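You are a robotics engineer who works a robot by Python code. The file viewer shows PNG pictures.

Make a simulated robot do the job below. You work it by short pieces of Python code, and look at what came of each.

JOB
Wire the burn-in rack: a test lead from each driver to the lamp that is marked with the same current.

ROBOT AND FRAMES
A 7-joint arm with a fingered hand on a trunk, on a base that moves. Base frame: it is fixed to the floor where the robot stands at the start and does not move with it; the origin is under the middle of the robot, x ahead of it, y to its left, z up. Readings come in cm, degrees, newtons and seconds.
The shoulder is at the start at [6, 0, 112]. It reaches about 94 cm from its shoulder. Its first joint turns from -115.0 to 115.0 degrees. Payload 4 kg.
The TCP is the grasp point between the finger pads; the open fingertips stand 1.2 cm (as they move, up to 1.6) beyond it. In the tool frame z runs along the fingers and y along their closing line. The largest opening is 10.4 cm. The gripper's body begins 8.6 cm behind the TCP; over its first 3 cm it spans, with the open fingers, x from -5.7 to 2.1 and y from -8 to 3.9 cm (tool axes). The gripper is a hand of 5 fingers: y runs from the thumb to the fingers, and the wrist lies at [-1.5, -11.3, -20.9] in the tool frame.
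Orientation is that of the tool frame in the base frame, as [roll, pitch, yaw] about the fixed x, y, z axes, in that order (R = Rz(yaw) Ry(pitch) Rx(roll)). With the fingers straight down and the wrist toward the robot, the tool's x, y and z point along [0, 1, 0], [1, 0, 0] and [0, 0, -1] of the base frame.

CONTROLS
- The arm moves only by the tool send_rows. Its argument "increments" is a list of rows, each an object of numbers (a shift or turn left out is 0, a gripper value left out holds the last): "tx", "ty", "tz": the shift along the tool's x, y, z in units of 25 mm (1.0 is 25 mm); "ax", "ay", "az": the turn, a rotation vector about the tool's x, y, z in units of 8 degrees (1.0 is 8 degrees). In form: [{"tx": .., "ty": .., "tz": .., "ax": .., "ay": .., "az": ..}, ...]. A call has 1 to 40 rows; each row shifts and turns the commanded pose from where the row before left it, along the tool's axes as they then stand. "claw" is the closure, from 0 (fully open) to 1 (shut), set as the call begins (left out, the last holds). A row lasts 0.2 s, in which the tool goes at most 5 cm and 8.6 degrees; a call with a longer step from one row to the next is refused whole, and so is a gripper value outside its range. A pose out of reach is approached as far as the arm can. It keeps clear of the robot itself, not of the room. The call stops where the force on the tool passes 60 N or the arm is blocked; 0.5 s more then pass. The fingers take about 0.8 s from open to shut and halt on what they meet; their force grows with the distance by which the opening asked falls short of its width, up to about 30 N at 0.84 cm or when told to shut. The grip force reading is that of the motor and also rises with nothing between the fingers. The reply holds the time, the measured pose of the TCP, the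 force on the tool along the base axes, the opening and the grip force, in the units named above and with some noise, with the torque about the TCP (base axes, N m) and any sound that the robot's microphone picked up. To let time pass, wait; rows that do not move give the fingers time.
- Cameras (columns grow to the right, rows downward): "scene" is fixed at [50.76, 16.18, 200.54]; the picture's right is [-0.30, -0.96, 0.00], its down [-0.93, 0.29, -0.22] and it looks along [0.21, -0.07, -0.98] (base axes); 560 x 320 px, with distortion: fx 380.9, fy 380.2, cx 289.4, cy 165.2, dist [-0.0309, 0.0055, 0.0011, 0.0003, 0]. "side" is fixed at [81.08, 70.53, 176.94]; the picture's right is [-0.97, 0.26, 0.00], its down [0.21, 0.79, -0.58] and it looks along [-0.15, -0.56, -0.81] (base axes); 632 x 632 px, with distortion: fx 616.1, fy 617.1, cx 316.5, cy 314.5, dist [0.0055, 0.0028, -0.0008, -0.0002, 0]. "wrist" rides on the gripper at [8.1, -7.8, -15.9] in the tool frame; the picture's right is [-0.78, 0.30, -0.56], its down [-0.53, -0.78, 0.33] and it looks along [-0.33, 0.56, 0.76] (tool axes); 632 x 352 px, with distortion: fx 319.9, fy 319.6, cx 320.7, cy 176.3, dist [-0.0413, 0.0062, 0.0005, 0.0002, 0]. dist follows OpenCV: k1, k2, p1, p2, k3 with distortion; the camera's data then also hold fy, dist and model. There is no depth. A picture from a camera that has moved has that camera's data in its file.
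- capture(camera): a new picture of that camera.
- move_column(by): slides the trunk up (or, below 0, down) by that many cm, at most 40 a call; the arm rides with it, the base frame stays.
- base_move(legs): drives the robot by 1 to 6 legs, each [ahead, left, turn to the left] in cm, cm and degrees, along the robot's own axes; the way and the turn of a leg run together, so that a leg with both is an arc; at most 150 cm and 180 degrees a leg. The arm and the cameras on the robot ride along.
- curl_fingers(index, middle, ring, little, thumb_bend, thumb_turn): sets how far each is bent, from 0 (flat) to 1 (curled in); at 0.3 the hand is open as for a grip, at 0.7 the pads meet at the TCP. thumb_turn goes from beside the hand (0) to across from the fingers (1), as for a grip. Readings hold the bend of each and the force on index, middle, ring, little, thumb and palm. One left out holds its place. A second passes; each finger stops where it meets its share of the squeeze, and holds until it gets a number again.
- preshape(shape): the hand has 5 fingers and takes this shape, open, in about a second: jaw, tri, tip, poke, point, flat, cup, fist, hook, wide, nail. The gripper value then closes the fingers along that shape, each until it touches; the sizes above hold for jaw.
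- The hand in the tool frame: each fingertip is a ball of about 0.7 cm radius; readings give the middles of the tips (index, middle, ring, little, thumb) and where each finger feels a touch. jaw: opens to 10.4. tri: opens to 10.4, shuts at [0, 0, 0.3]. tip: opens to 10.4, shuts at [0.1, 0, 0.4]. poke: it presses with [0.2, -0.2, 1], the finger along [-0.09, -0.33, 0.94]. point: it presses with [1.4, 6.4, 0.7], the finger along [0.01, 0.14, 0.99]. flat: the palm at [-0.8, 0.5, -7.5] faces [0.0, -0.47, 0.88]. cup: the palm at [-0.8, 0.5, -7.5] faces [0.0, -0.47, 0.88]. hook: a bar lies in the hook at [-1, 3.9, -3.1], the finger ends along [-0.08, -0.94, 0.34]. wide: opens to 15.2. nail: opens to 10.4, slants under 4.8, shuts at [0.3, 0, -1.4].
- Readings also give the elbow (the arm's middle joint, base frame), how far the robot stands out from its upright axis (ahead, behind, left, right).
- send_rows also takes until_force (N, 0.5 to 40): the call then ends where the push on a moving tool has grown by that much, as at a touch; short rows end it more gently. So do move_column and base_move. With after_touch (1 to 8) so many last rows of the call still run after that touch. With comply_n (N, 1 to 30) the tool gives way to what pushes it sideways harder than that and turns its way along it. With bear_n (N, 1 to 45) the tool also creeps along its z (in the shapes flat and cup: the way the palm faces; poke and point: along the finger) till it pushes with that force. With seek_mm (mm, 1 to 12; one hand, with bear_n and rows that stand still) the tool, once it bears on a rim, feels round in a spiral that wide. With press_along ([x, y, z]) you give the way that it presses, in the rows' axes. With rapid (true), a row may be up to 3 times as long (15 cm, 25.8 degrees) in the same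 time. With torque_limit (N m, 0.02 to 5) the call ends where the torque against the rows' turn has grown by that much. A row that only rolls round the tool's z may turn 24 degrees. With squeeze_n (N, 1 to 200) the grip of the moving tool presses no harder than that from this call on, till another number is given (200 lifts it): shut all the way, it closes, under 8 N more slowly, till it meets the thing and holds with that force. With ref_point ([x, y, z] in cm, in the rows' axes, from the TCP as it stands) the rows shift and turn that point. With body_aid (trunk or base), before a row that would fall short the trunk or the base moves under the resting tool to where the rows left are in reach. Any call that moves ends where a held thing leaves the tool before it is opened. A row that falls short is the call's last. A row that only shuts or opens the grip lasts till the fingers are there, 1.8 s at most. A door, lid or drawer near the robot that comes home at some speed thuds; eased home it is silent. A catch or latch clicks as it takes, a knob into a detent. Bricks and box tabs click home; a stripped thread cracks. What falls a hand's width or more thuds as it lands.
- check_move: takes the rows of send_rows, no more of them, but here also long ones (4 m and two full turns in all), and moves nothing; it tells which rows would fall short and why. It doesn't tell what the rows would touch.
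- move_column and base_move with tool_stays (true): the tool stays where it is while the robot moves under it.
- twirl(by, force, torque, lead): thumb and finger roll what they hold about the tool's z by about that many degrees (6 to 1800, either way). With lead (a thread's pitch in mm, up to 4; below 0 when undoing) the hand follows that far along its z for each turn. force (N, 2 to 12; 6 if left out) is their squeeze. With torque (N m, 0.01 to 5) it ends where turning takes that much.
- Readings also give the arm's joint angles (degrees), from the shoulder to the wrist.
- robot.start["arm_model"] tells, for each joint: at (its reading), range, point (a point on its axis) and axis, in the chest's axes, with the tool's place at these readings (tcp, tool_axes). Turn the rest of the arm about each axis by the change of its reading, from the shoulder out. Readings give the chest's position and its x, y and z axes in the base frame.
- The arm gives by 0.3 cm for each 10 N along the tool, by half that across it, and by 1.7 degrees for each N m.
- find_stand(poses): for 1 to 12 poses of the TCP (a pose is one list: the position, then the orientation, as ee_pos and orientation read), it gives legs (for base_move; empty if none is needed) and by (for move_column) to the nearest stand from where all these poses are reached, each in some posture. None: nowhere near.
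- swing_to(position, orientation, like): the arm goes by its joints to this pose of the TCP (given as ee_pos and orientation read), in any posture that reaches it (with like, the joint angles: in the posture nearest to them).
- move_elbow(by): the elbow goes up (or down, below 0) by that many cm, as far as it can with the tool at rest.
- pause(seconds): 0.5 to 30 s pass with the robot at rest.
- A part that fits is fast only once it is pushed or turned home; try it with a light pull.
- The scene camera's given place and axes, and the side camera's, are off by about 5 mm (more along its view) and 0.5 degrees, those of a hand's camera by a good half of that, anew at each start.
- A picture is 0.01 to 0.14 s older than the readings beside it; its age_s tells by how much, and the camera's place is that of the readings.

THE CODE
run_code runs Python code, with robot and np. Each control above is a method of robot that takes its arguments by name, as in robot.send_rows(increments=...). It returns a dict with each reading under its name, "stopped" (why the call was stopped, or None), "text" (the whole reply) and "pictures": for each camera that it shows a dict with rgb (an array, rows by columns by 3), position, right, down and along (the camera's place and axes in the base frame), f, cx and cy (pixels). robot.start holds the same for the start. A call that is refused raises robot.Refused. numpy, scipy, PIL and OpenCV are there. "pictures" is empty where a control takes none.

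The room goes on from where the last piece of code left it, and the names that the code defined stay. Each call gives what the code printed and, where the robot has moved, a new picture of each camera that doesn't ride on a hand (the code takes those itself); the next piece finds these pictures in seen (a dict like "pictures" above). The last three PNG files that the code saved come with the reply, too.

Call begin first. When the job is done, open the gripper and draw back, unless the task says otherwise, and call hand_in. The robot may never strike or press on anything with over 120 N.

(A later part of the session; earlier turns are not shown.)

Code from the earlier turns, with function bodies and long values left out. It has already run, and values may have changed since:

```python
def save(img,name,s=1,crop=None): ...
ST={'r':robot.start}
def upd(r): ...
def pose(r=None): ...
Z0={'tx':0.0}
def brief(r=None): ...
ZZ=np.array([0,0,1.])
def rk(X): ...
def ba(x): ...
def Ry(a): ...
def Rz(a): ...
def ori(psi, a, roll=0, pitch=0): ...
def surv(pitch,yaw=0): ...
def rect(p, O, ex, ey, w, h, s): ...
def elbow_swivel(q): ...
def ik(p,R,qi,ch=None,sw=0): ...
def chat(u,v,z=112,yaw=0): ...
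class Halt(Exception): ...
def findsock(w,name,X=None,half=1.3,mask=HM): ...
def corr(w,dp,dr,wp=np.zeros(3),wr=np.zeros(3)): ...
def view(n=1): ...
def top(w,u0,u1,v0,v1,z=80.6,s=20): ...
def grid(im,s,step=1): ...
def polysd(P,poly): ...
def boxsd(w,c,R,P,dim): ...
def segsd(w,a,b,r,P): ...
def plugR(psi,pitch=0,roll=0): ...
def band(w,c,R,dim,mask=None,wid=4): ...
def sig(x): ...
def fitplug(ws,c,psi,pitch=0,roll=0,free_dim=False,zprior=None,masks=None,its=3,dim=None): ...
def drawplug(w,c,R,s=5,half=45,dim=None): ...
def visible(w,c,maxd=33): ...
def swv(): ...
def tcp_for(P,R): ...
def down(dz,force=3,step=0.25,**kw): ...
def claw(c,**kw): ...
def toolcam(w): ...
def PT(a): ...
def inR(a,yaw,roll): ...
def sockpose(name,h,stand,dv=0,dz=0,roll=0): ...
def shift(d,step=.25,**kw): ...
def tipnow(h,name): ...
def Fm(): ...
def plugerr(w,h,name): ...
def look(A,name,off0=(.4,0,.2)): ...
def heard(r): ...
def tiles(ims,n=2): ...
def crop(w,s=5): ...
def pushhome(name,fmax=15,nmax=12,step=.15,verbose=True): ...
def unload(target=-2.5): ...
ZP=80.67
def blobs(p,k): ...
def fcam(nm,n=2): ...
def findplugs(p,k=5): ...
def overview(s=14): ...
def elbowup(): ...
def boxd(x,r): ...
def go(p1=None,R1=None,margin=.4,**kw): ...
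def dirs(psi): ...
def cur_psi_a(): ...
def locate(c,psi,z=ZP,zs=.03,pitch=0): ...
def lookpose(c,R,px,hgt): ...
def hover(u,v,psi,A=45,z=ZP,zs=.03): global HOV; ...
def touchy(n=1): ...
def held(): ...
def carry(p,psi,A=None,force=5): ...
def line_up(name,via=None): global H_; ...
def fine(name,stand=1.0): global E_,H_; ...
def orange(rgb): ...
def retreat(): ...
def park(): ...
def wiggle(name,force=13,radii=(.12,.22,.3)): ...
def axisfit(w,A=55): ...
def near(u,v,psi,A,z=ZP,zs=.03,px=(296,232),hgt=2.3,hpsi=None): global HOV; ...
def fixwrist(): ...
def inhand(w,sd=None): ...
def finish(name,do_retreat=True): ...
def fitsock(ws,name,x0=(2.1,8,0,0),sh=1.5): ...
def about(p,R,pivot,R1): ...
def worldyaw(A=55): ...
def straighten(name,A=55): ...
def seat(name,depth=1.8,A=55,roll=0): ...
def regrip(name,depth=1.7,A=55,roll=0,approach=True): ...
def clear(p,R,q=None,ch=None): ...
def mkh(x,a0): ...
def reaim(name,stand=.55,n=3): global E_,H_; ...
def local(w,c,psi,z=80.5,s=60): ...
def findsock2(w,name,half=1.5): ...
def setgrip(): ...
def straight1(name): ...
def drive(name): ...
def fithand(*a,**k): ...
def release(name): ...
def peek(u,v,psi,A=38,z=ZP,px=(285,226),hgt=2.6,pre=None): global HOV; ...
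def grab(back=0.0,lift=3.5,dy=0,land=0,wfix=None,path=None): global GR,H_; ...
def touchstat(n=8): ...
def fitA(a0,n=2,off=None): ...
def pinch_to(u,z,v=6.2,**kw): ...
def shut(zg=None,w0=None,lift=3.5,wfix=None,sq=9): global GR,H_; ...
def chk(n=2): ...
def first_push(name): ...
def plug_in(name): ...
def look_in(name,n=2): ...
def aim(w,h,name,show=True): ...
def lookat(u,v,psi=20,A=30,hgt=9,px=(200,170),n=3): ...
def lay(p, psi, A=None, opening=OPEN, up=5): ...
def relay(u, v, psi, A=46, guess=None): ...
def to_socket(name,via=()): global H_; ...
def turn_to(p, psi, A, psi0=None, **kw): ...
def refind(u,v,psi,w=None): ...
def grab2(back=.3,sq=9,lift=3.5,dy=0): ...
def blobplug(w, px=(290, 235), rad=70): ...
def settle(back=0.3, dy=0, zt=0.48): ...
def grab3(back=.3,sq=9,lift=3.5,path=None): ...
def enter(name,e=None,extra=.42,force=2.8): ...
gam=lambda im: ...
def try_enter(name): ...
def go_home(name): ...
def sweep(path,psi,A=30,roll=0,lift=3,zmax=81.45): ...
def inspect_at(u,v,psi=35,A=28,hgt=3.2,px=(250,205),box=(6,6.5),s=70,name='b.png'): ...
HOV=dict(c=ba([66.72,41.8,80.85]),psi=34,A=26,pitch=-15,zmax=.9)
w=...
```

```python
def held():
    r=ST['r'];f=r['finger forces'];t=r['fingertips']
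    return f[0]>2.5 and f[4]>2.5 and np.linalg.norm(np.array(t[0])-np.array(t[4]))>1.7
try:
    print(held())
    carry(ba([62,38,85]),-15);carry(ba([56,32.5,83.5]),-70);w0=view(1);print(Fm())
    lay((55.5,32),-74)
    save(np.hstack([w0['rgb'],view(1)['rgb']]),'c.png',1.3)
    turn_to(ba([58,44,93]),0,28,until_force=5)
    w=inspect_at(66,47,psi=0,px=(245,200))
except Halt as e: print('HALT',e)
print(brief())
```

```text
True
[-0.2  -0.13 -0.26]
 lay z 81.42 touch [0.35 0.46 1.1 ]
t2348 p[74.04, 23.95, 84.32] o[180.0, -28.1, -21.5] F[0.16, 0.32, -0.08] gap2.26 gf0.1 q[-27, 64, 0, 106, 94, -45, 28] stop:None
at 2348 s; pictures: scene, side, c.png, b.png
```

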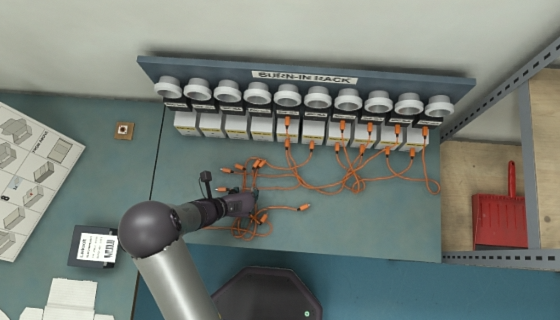

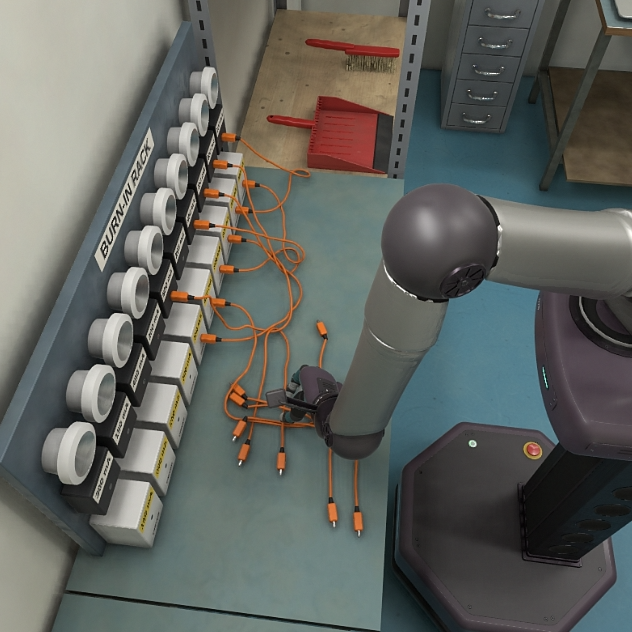

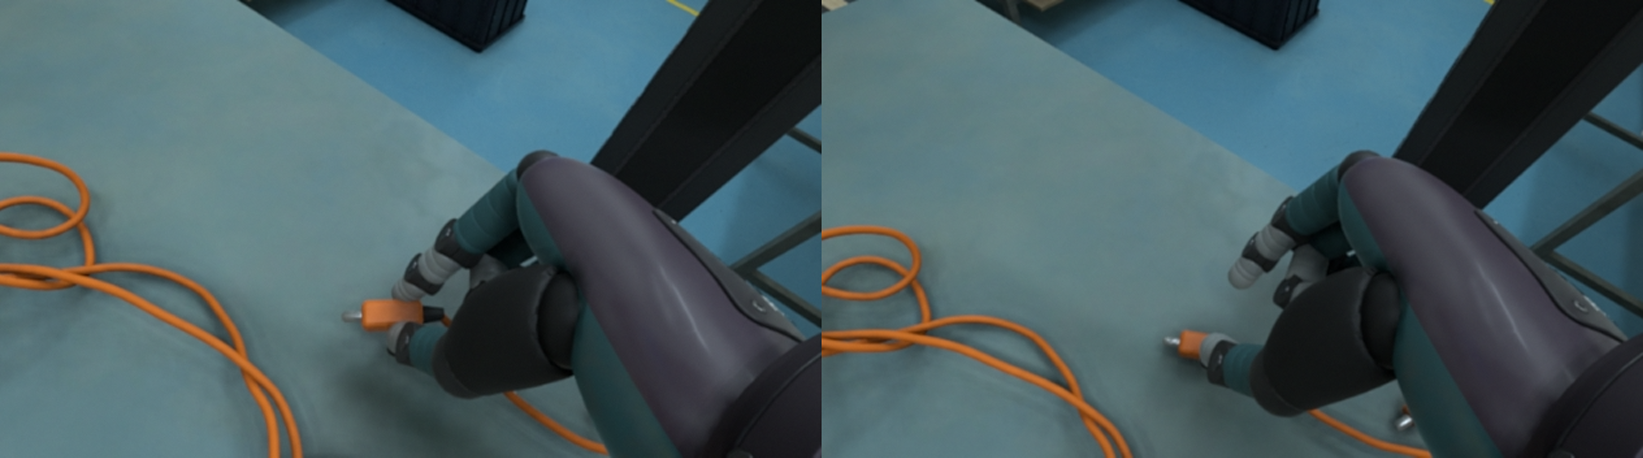

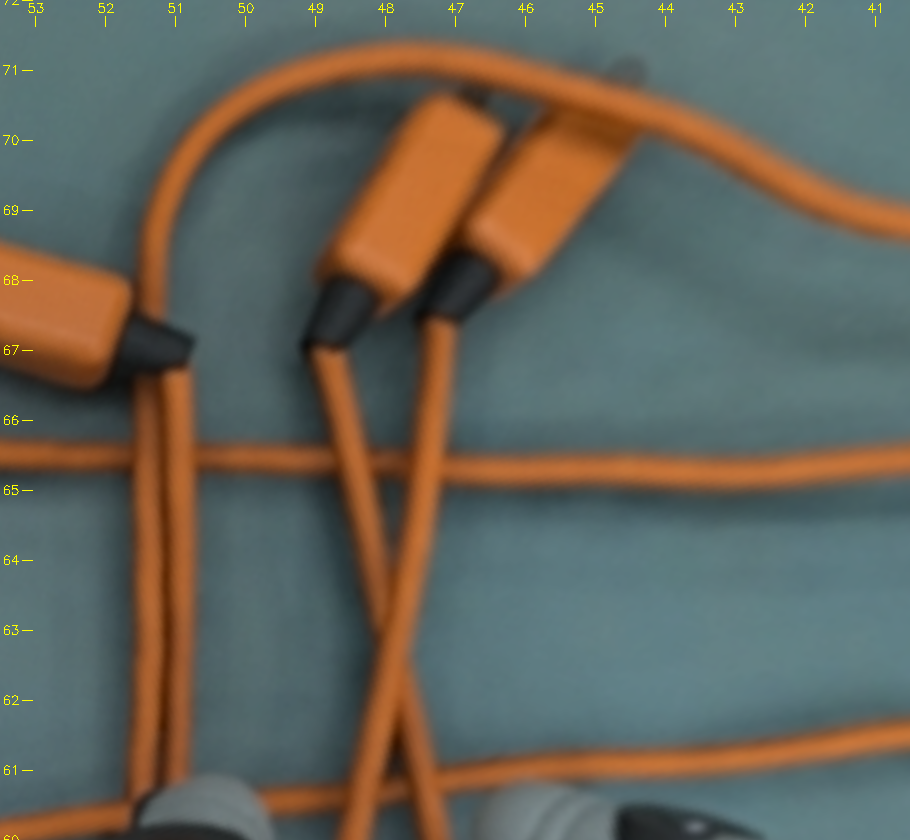

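```python
def tipsweep(path,psi,A=26,z=81.2,hold=False):
    # open fingers, middle between the tips along the path
    R=ori(psi,A);p=tcp_for(ba([path[0][0],path[0][1],81.05]),R)
    go(p+ZZ*2,R,quiet=True,step=1,until_force=5)
    r=down(pose()[0][2]-z,force=3,step=.2)
    if r['ee_pos'][2]>z+.25 and max(r['finger forces'])<.5: r=down(pose()[0][2]-z,force=3,step=.12)
    print(' z',r['ee_pos'][2],r.get('touch'),r['fingertips'][0],r['fingertips'][4]);w=view(1)
    zz=pose()[0][2]+.02
    for q in path[1:]:
        p=tcp_for(ba([q[0],q[1],0]),R);p[2]=zz
        r=go(p,R,step=.3,fix=False,quiet=True,until_force=4,soft=True);print('  ',rk(r['ft_force']),r.get('touch'),r['stopped'])
        if r['stopped']: break
    return w,view(1)
try:
    w1,w2=tipsweep([(66.75,46.1),(66.8,43.6)],0)
    save(np.hstack([w1['rgb'],w2['rgb']]),'c.png',1.3)
    shift(ZZ*2.5,step=.5);w=inspect_at(67,46,psi=0,px=(262,212))
except Halt as e: print('HALT',e)
```

```text
z 81.39 None [0.03, 1.91, 0.41] [-0.07, -2.06, 0.34]
   [-0.39  0.71 -0.5 ] None None
at 2365 s; pictures: scene, side, c.png, b.png
```

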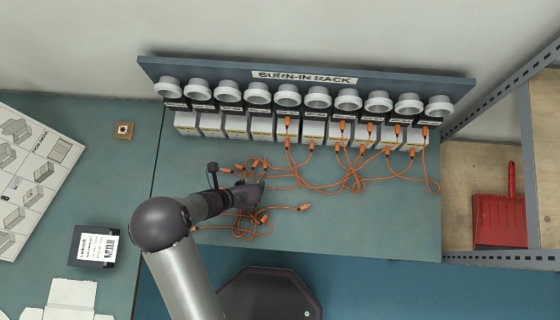

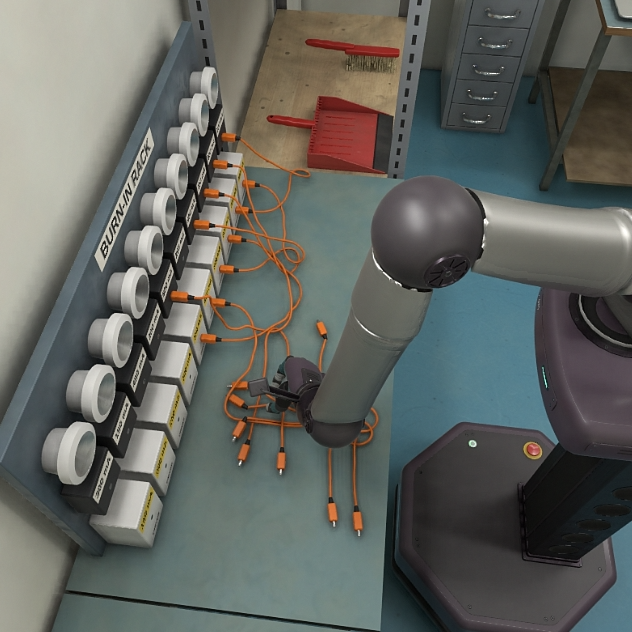

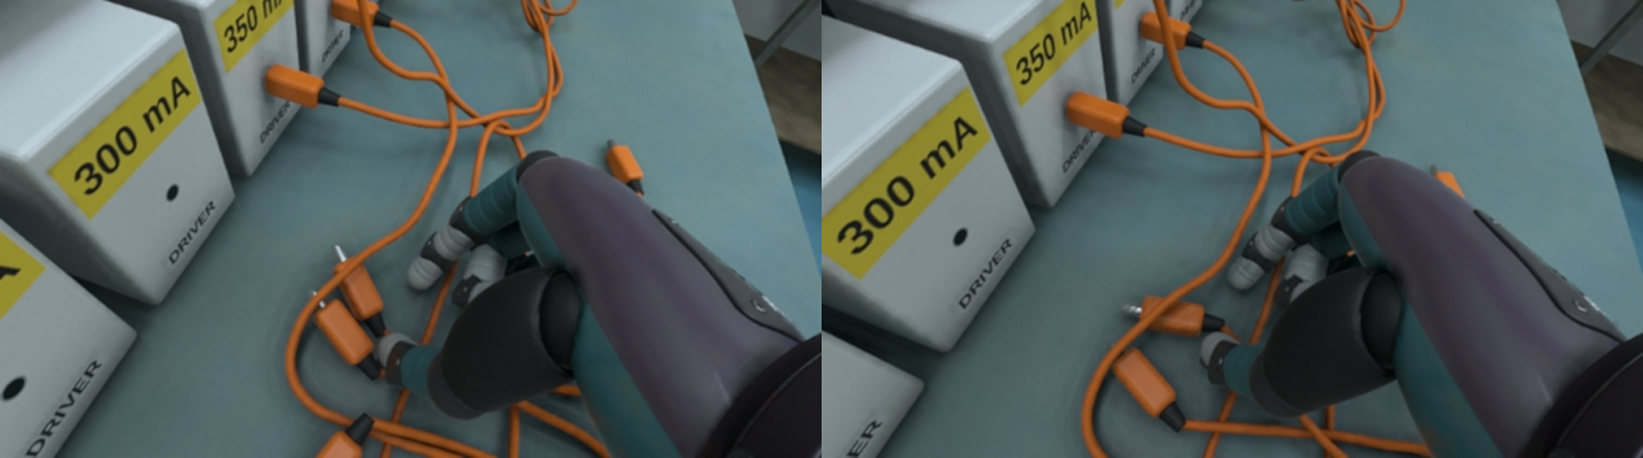

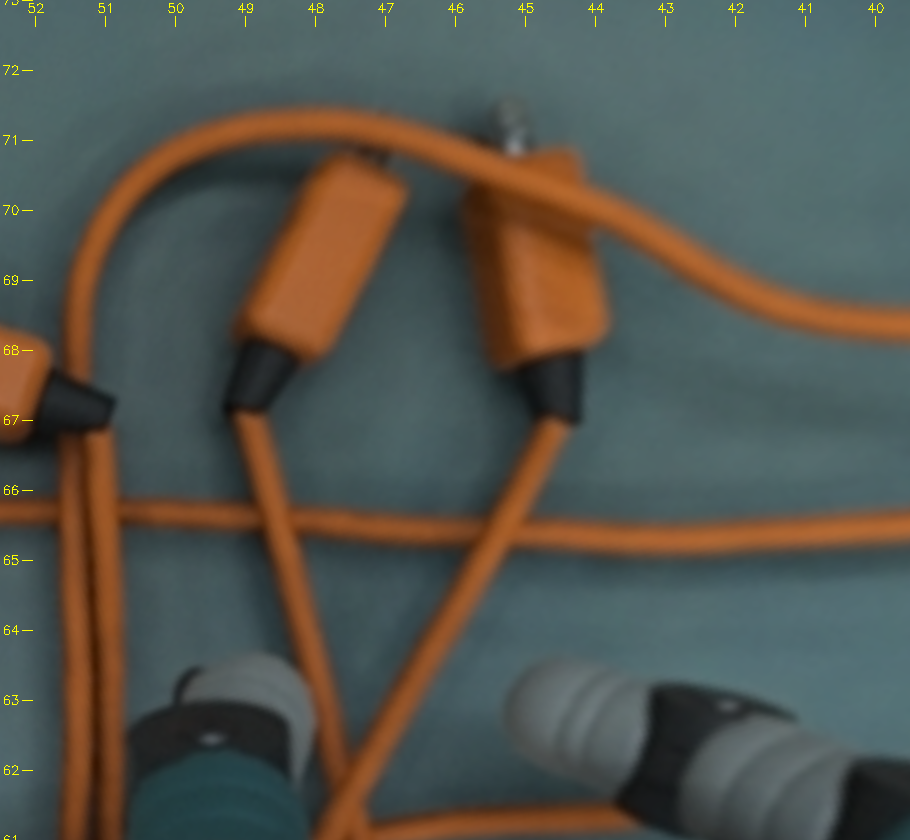

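```python
HOV=dict(c=ba([69.2,44.97,ZP]),psi=7,A=28,pitch=0,zmax=.9)
try:
    grab(path=[(-2.1,.1),(-1.2,.3),(-.35,.25)])
except Halt as e: print('HALT',e)
print(brief(),ST['r']['finger forces'])
```

```text
down z 81.33 [0.0, 0.1, 0.0, 0.1, 0.0, 0.1] None
 at [68.44 44.59 81.28] [0.1, 0.1, 0.1, 0.1, 0.0, 0.1]
t2375 p[80.05, 16.26, 81.28] o[179.9, -28.1, -14.5] F[-0.1, 0.59, -0.37] gap2.67 gf0.1 q[-19, 71, -6, 94, 84, -36, 21] stop:None [0.0, 0.0, 0.0, 0.0, 0.0, 0.0]
at 2375 s; pictures: scene, side, w.png
```

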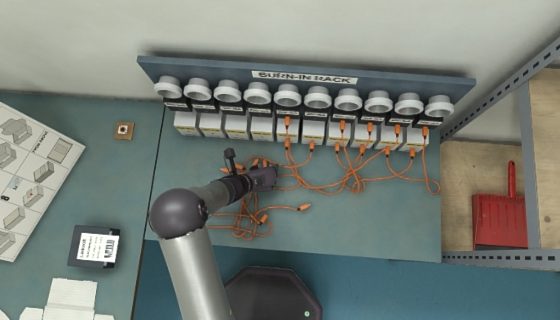

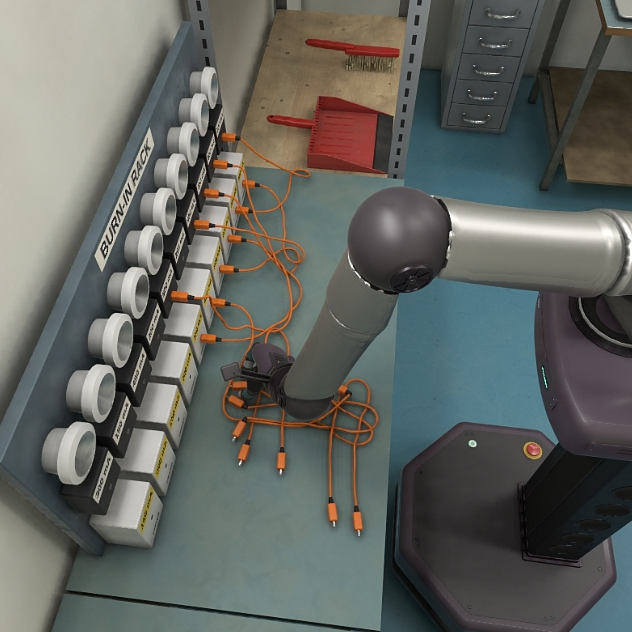

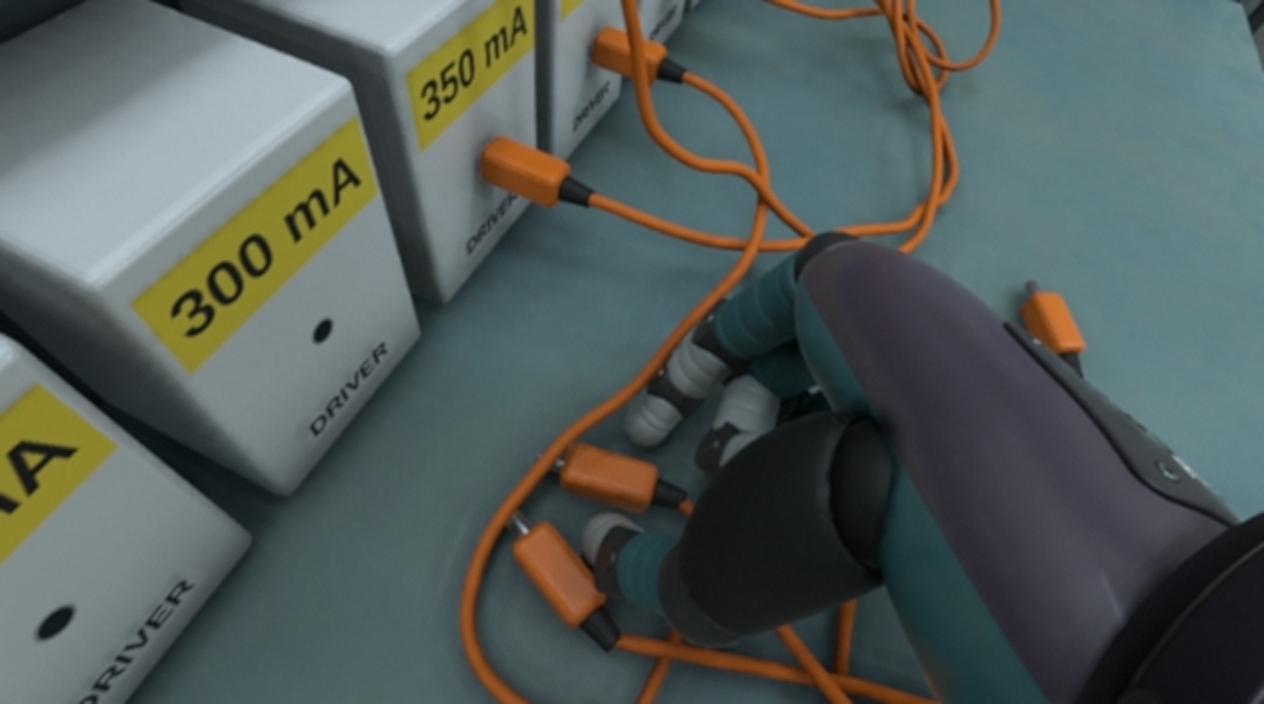

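```python
def shutq(sq=10):
    global GR
    r=claw(1.0,squeeze_n=8);r=upd(robot.send_rows(increments=[Z0]*3,claw=1.0,squeeze_n=sq))
    if r['finger forces'][0]<3.5: r=upd(robot.send_rows(increments=[Z0]*3,claw=1.0,squeeze_n=sq+4))
    print(' shut',r['finger_gap'],r['finger forces'],r['fingertips'][0],r['fingertips'][4],held());GR=dict(A=HOV['A'],w=.58)
    if not held(): raise Halt('missed')
try:
    d,y=dirs(7);shift(d*.35,step=.2,until_force=4);shutq()
    shift(-d*1.8+ZZ*.6,step=.4,until_force=4);shift(-d*1.5+ZZ*2.5,step=.6,until_force=4);w0=view(1)
    carry(ba([63,54,86]),30);carry(ba([58,63,85]),68);print(Fm());w1=view(1)
    lay((56,67),78)
    save(np.hstack([w0['rgb'],w1['rgb'],view(1)['rgb']]),'c.png',1)
    turn_to(ba([60,52,93]),-20,28,until_force=5)
    w=inspect_at(67,47,psi=-20,px=(262,212))
except Halt as e: print('HALT',e)
print(brief())
```

```text
shut 0.91 [9.4, 0.0, 0.0, 0.0, 9.5, 0.0] [0.05, 1.21, 0.39] [0.0, -1.1, 0.33] True
[ 0.01 -0.49 -0.18]
 lay z 81.23 touch [0.17 0.39 1.1 ]
t2416 p[77.69, 23.33, 84.05] o[179.7, -27.9, -41.4] F[-0.28, -0.02, 0.25] gap2.52 gf0.0 q[-25, 70, 2, 87, 121, -56, 14] stop:None
at 2416 s; pictures: scene, side, c.png, b.png
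```

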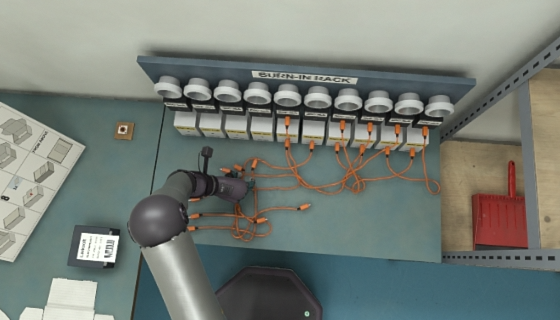

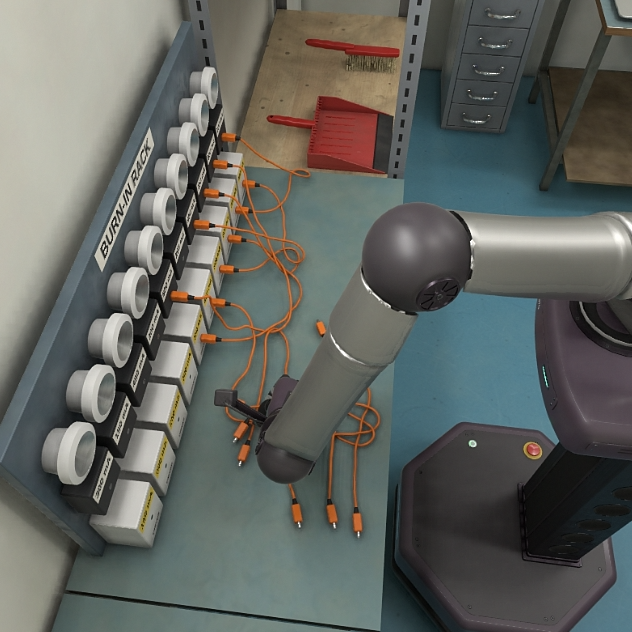

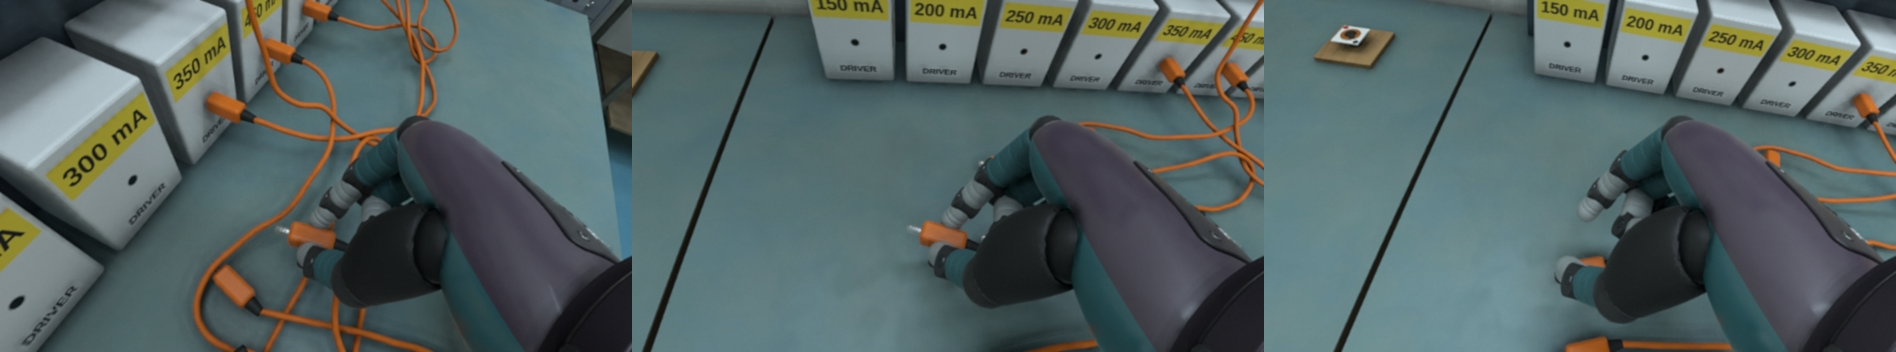

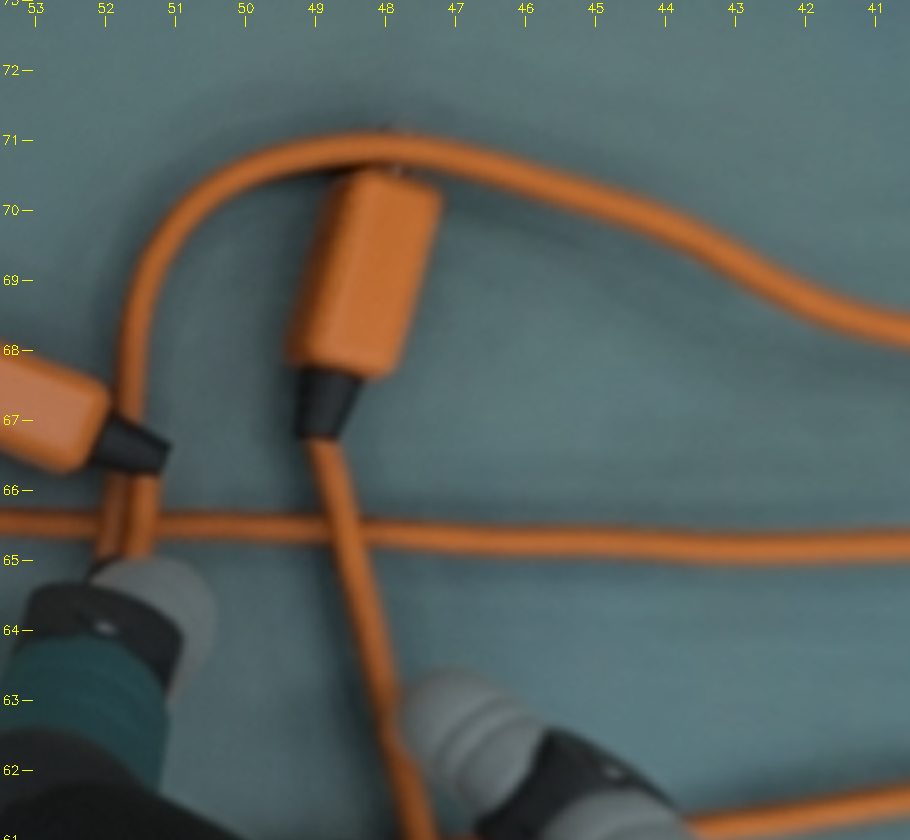

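```python
HOV=dict(c=ba([69.0,48.35,ZP]),psi=-14,A=30,pitch=0,zmax=.9)
try:
    grab(path=[(-.9,.2),(-.5,.1),(-.2,0)]);im0=view(1)['rgb']
    shutq();d,y=dirs(-14)
    shift(-d*1.3+ZZ*.5,step=.4,until_force=4);shift(-d*1.5+ZZ*2.5,step=.6,until_force=4);w0=view(1)
    carry(ba([61,40,86]),-45);carry(ba([52,31,84.5]),-85);print(Fm());w1=view(1)
    lay((50.3,29.5),-90)
    save(np.hstack([im0,w0['rgb'],w1['rgb']]),'c.png',1)
    turn_to(ba([52,36,96]),-30,30,until_force=5)
    park();pl=overview()
except Halt as e: print('HALT',e)
print(brief())
```

```text
down z 81.22 [0.0, 0.0, 0.0, 0.1, 1.3, 0.0] [None, None, None, None, [-0.63, -2.25, 1.13]]
 at [68.64 48.38 81.27] [0.0, 0.1, 0.0, 0.0, 0.0, 0.1]
 shut 0.8 [8.8, 0.0, 0.0, 0.0, 8.8, 0.0] [0.03, 0.95, 0.42] [-0.01, -1.42, 0.28] True
[ 0.09 -0.06  0.13]
 lay z 81.32 touch [-0.17 -0.39  0.5 ]
0:(46.8,66.7,101) 1:(50.8,65.1,108) 2:(56.6,64.3,110) 3:(59.6,57.8,92) 4:(66.1,57.2,81) 5:(67.4,53.8,68) 6:(64.6,52.0,174) 7:(49.0,43.7,-97) 8:(76.8,35.9,-6) 9:(56.4,30.6,-61) 10:(50.8,29.2,-105) 11:(76.7,19.2,-7) 12:(76.8,10.9,-13)
t2463 p[64.64, 36.78, 116.22] o[179.9, -25.2, -11.5] F[0.3, 0.7, -0.3] gap2.39 gf0.1 q[-19, 6, 33, 124, 131, -72, -14] stop:None
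at 2463 s; pictures: scene, side, w.png, c.png, ov.png
```

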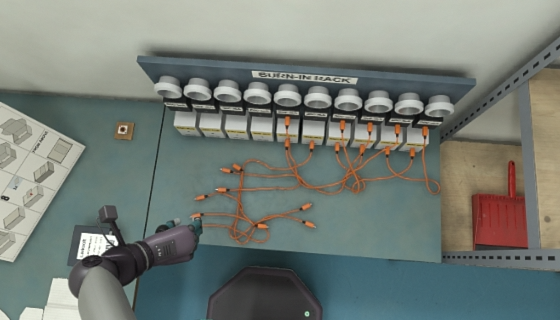

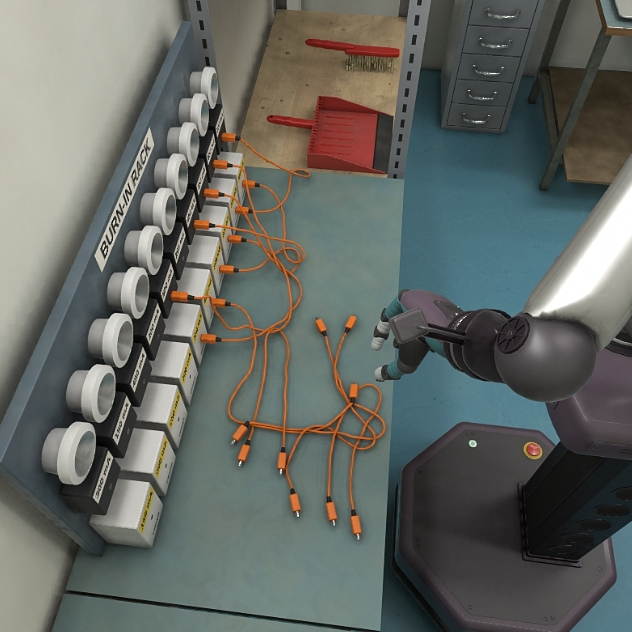

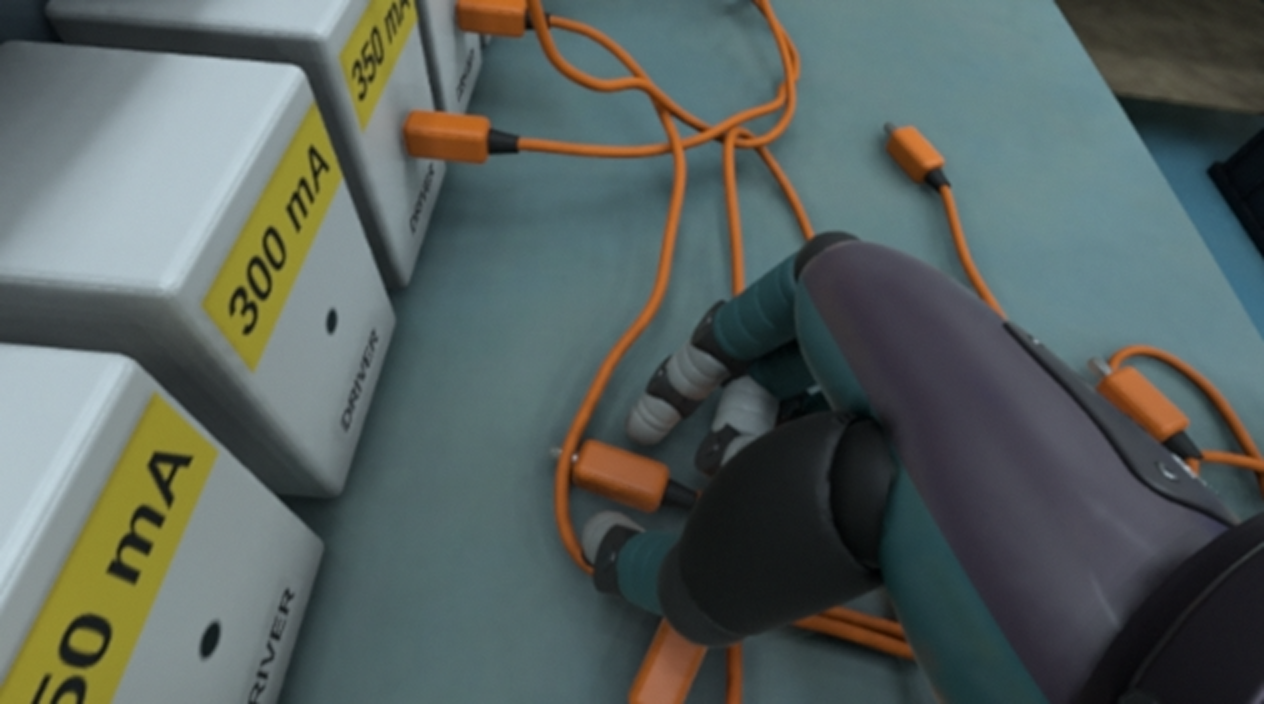

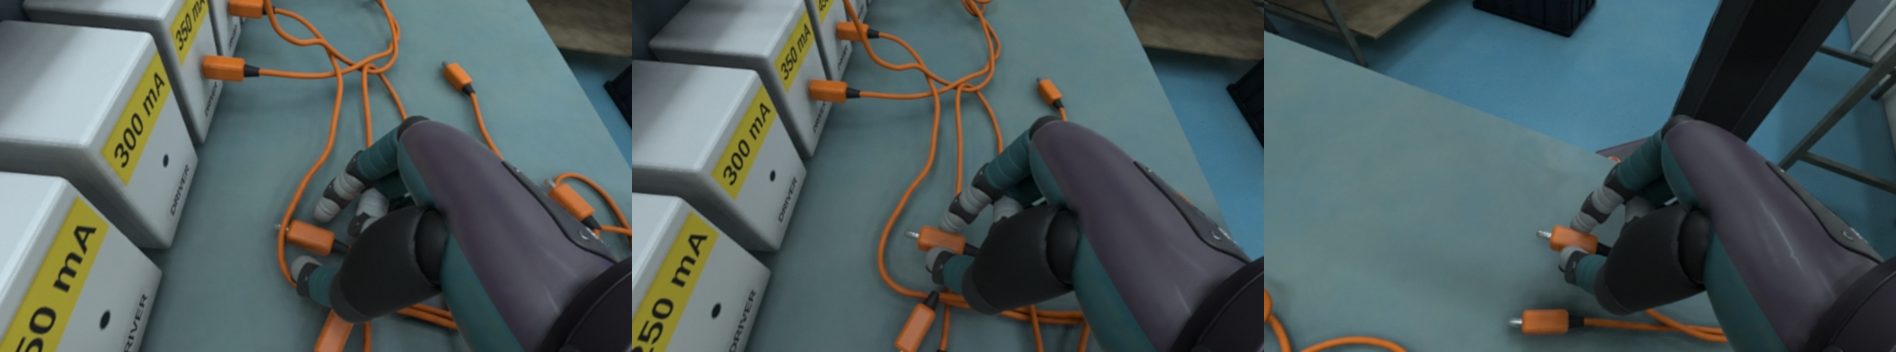

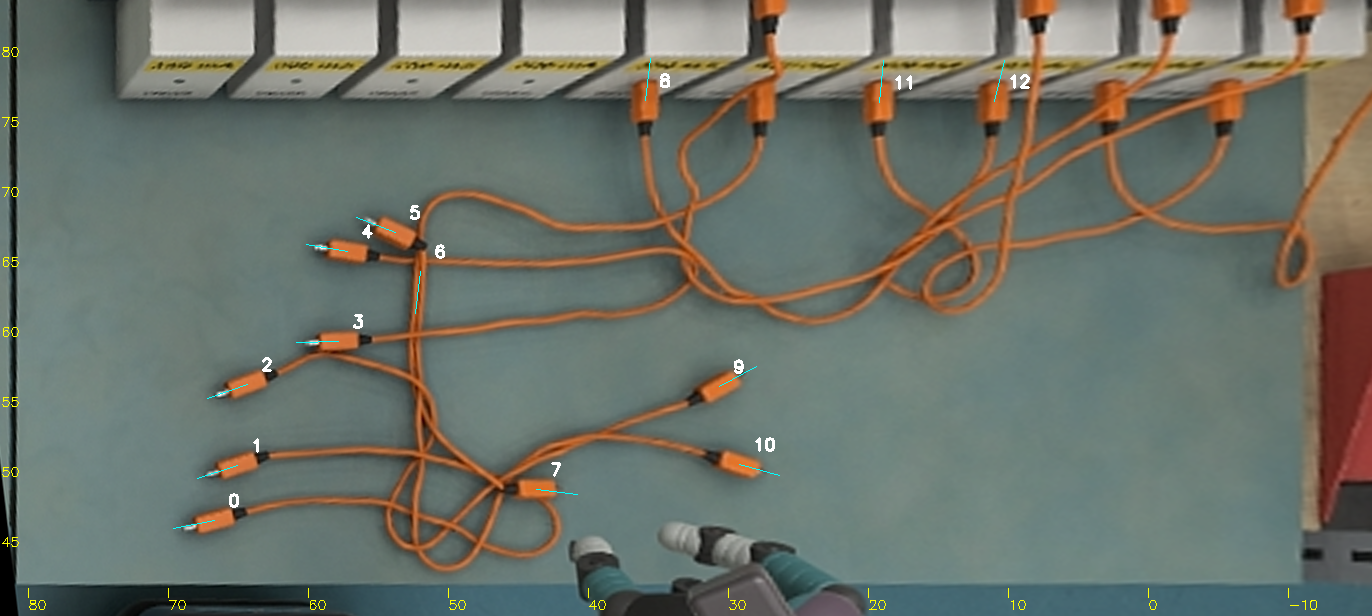

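```python
try:
    elbowup()
    x=peek(59.6,57.8,92,A=44,hgt=3.0,px=(270,218),pre=[58,54,93])
except Halt as e: print('HALT',e)
```

```text
peek [ 59.38  57.56  81.05 112.74  18.74  11.72] 0.41 [577] t2474 p[73.08, 27.99, 83.82] o[-179.8, -43.7, 70.2] F[0.34, -0.16, -0.21] gap2.39 gf0.1 q[18, 72, 7, 110, -58, -50, 52] stop:None 8 (np.float64(4.630908386530876), 'table', 8)
at 2474 s; pictures: scene, side, a.png, w.png
```

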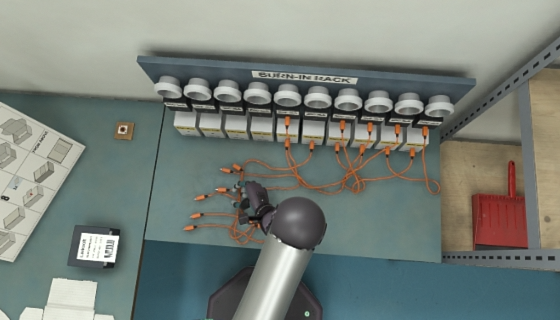

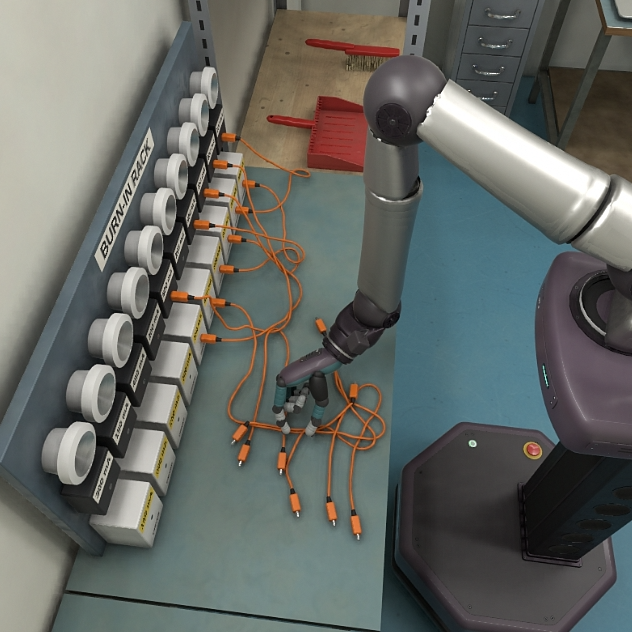

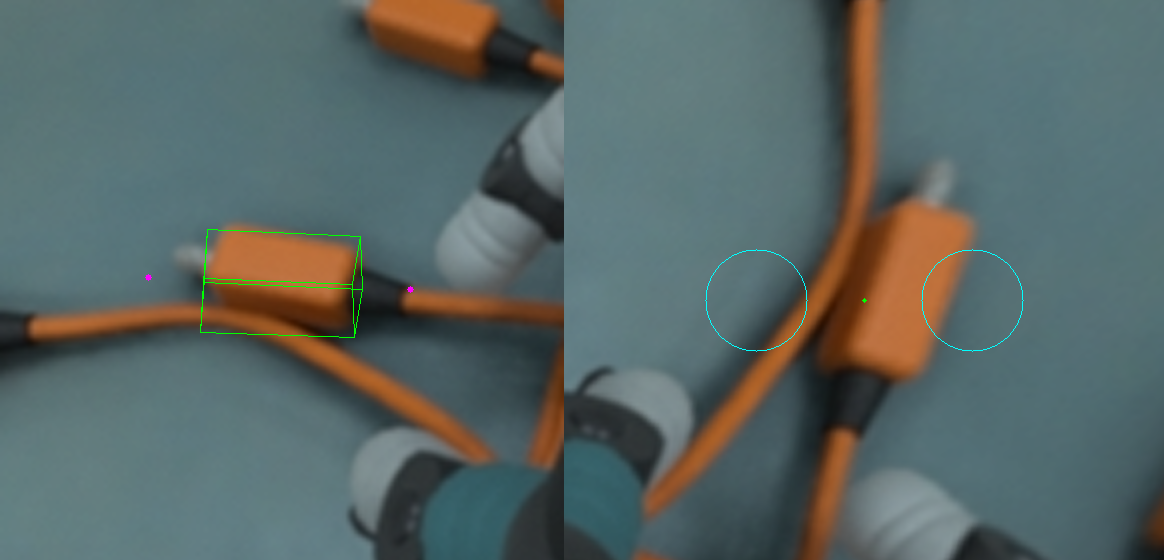

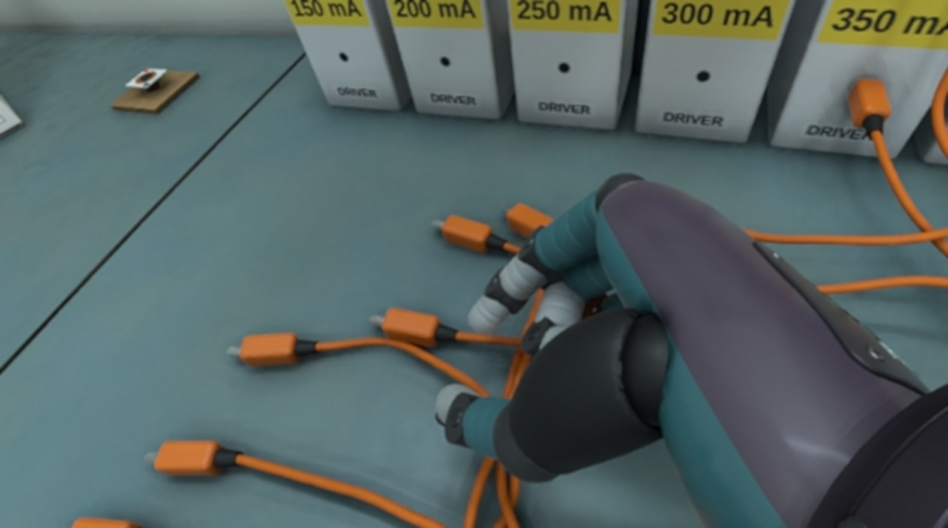

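```python
HOV=dict(c=ba([59.6,57.75,ZP]),psi=92,A=37,pitch=-3,zmax=1.2)
try:
    grab(path=[(-2.9,.8),(-2.6,-.5),(.4,-.7),(-.3,-.1)])
    w0=settle(back=.4);save(w0,'w.png',2)
except Halt as e: print('HALT',e)
print(brief(),ST['r']['finger forces'])
```

```text
down z 81.36 [0.1, 0.1, 0.1, 0.1, 0.0, 0.0] None
 at [59.66 57.38 81.31] [0.1, 0.1, 0.0, 0.0, 0.0, 0.0]
  bottom z 81.22 [59.22 57.75 80.67 94.89 -4.91 -0.78] 0.07 err -0.37 -0.37 [0.0, 0.0, 0.1, 0.0, 2.3, 0.1]
  bottom z 81.18 [59.37 57.84 80.67 94.64 -4.56  0.44] 0.08 err 0.27 0.01 [0.0, 0.0, 0.0, 0.1, 2.5, 0.1]
  bottom z 81.25 [59.26 57.57 80.67 94.44 -5.08  0.03] 0.09 err -0.05 0.08 [0.0, 0.1, 0.0, 0.0, 3.3, 0.1]
t2492 p[76.01, 31.17, 81.25] o[-179.7, -37.1, 70.1] F[-0.42, -1.63, 4.27] gap2.32 gf0.0 q[9, 73, 8, 108, -43, -45, 44] stop:None [0.0, 0.1, 0.0, 0.0, 3.3, 0.1]
at 2492 s; pictures: scene, side, w.png
```

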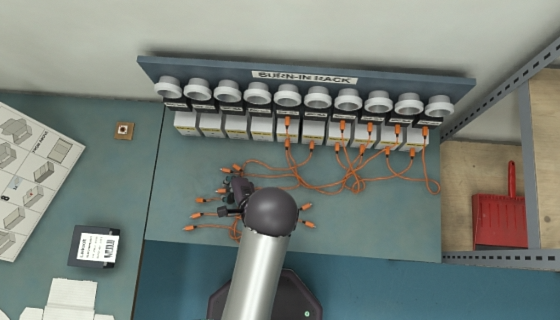

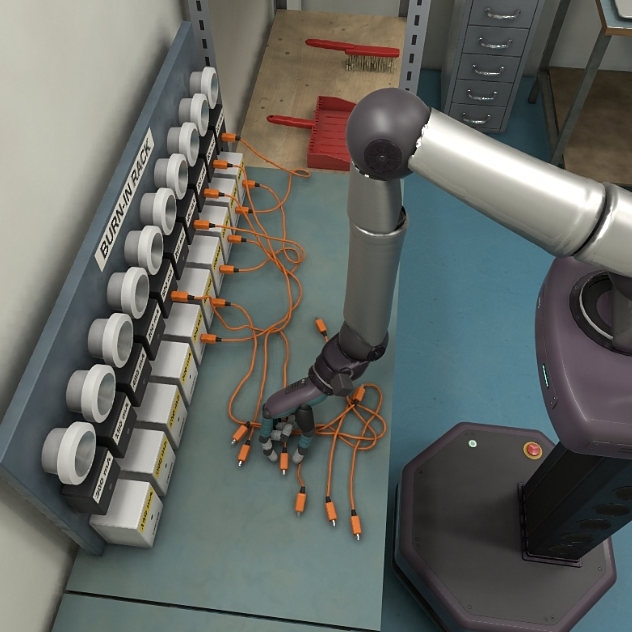

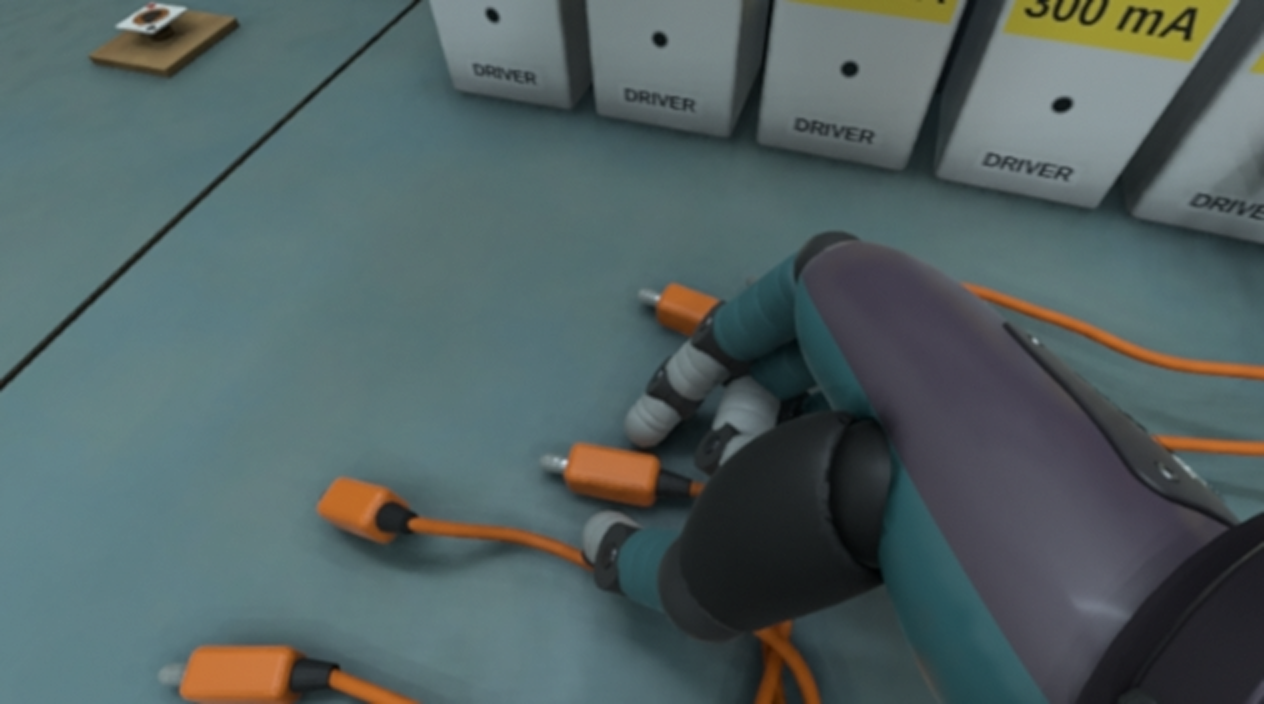

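```python
ims=[]
try:
    shift(ZZ*.06,step=.06)
    shut(w0=w0,sq=13,lift=4)
    for p,psi in (([57,48,90],55),([56,38,93],20),([62,31,96],0)):
        carry(ba(p),psi);w,h=chk();ims.append(h['im'])
    save(np.hstack(ims),'c.png');save(w,'w.png',1.5)
except Halt as e: print('HALT',e)
print(brief())
```

```text
shut 0.5 5.7 [7.4, 0.0, 0.0, 0.1, 9.1, 0.1] [[0.1, 0.45, 0.4], None, None, None, [-0.03, -1.06, 0.49]]
 held [ 0.58 -0.3   0.6  38.4  -5.41 -3.98] 0.08 w0 0.58 gf 5.4 gap 0.49 F [-0.09 -0.18  0.09] [0.14, 0.98, 0.39] [0.02, -1.44, 0.28]
  chk [57.  48.1 90.1] [ 0.59 -0.29  0.63 39.55 -4.84 -2.73] 0.08 F [-0.26  0.14 -0.23] f 7.1 0.49 [0.14, 0.98, 0.39] [0.02, -1.44, 0.28]
  chk [56.  38.1 92.8] [ 0.59 -0.3   0.59 36.73 -6.26 -4.11] 0.18 F [ 0.06 -0.24 -0.67] f 7.1 0.49 [0.14, 0.98, 0.39] [0.02, -1.44, 0.28]
  chk [62.1 30.8 95.8] [ 0.57 -0.31  0.56 35.76 -7.05 -5.61] 0.16 F [-0.35 -0.13  0.18] f 7.1 0.49 [0.14, 0.98, 0.39] [0.02, -1.44, 0.28]
t2512 p[69.07, 5.78, 95.84] o[180.0, -36.9, -21.5] F[-0.37, 0.01, 0.18] gap0.49 gf5.9 q[8, 46, 6, 121, 58, -46, 34] stop:None
at 2512 s; pictures: scene, side, b.png, c.png, w.png
```

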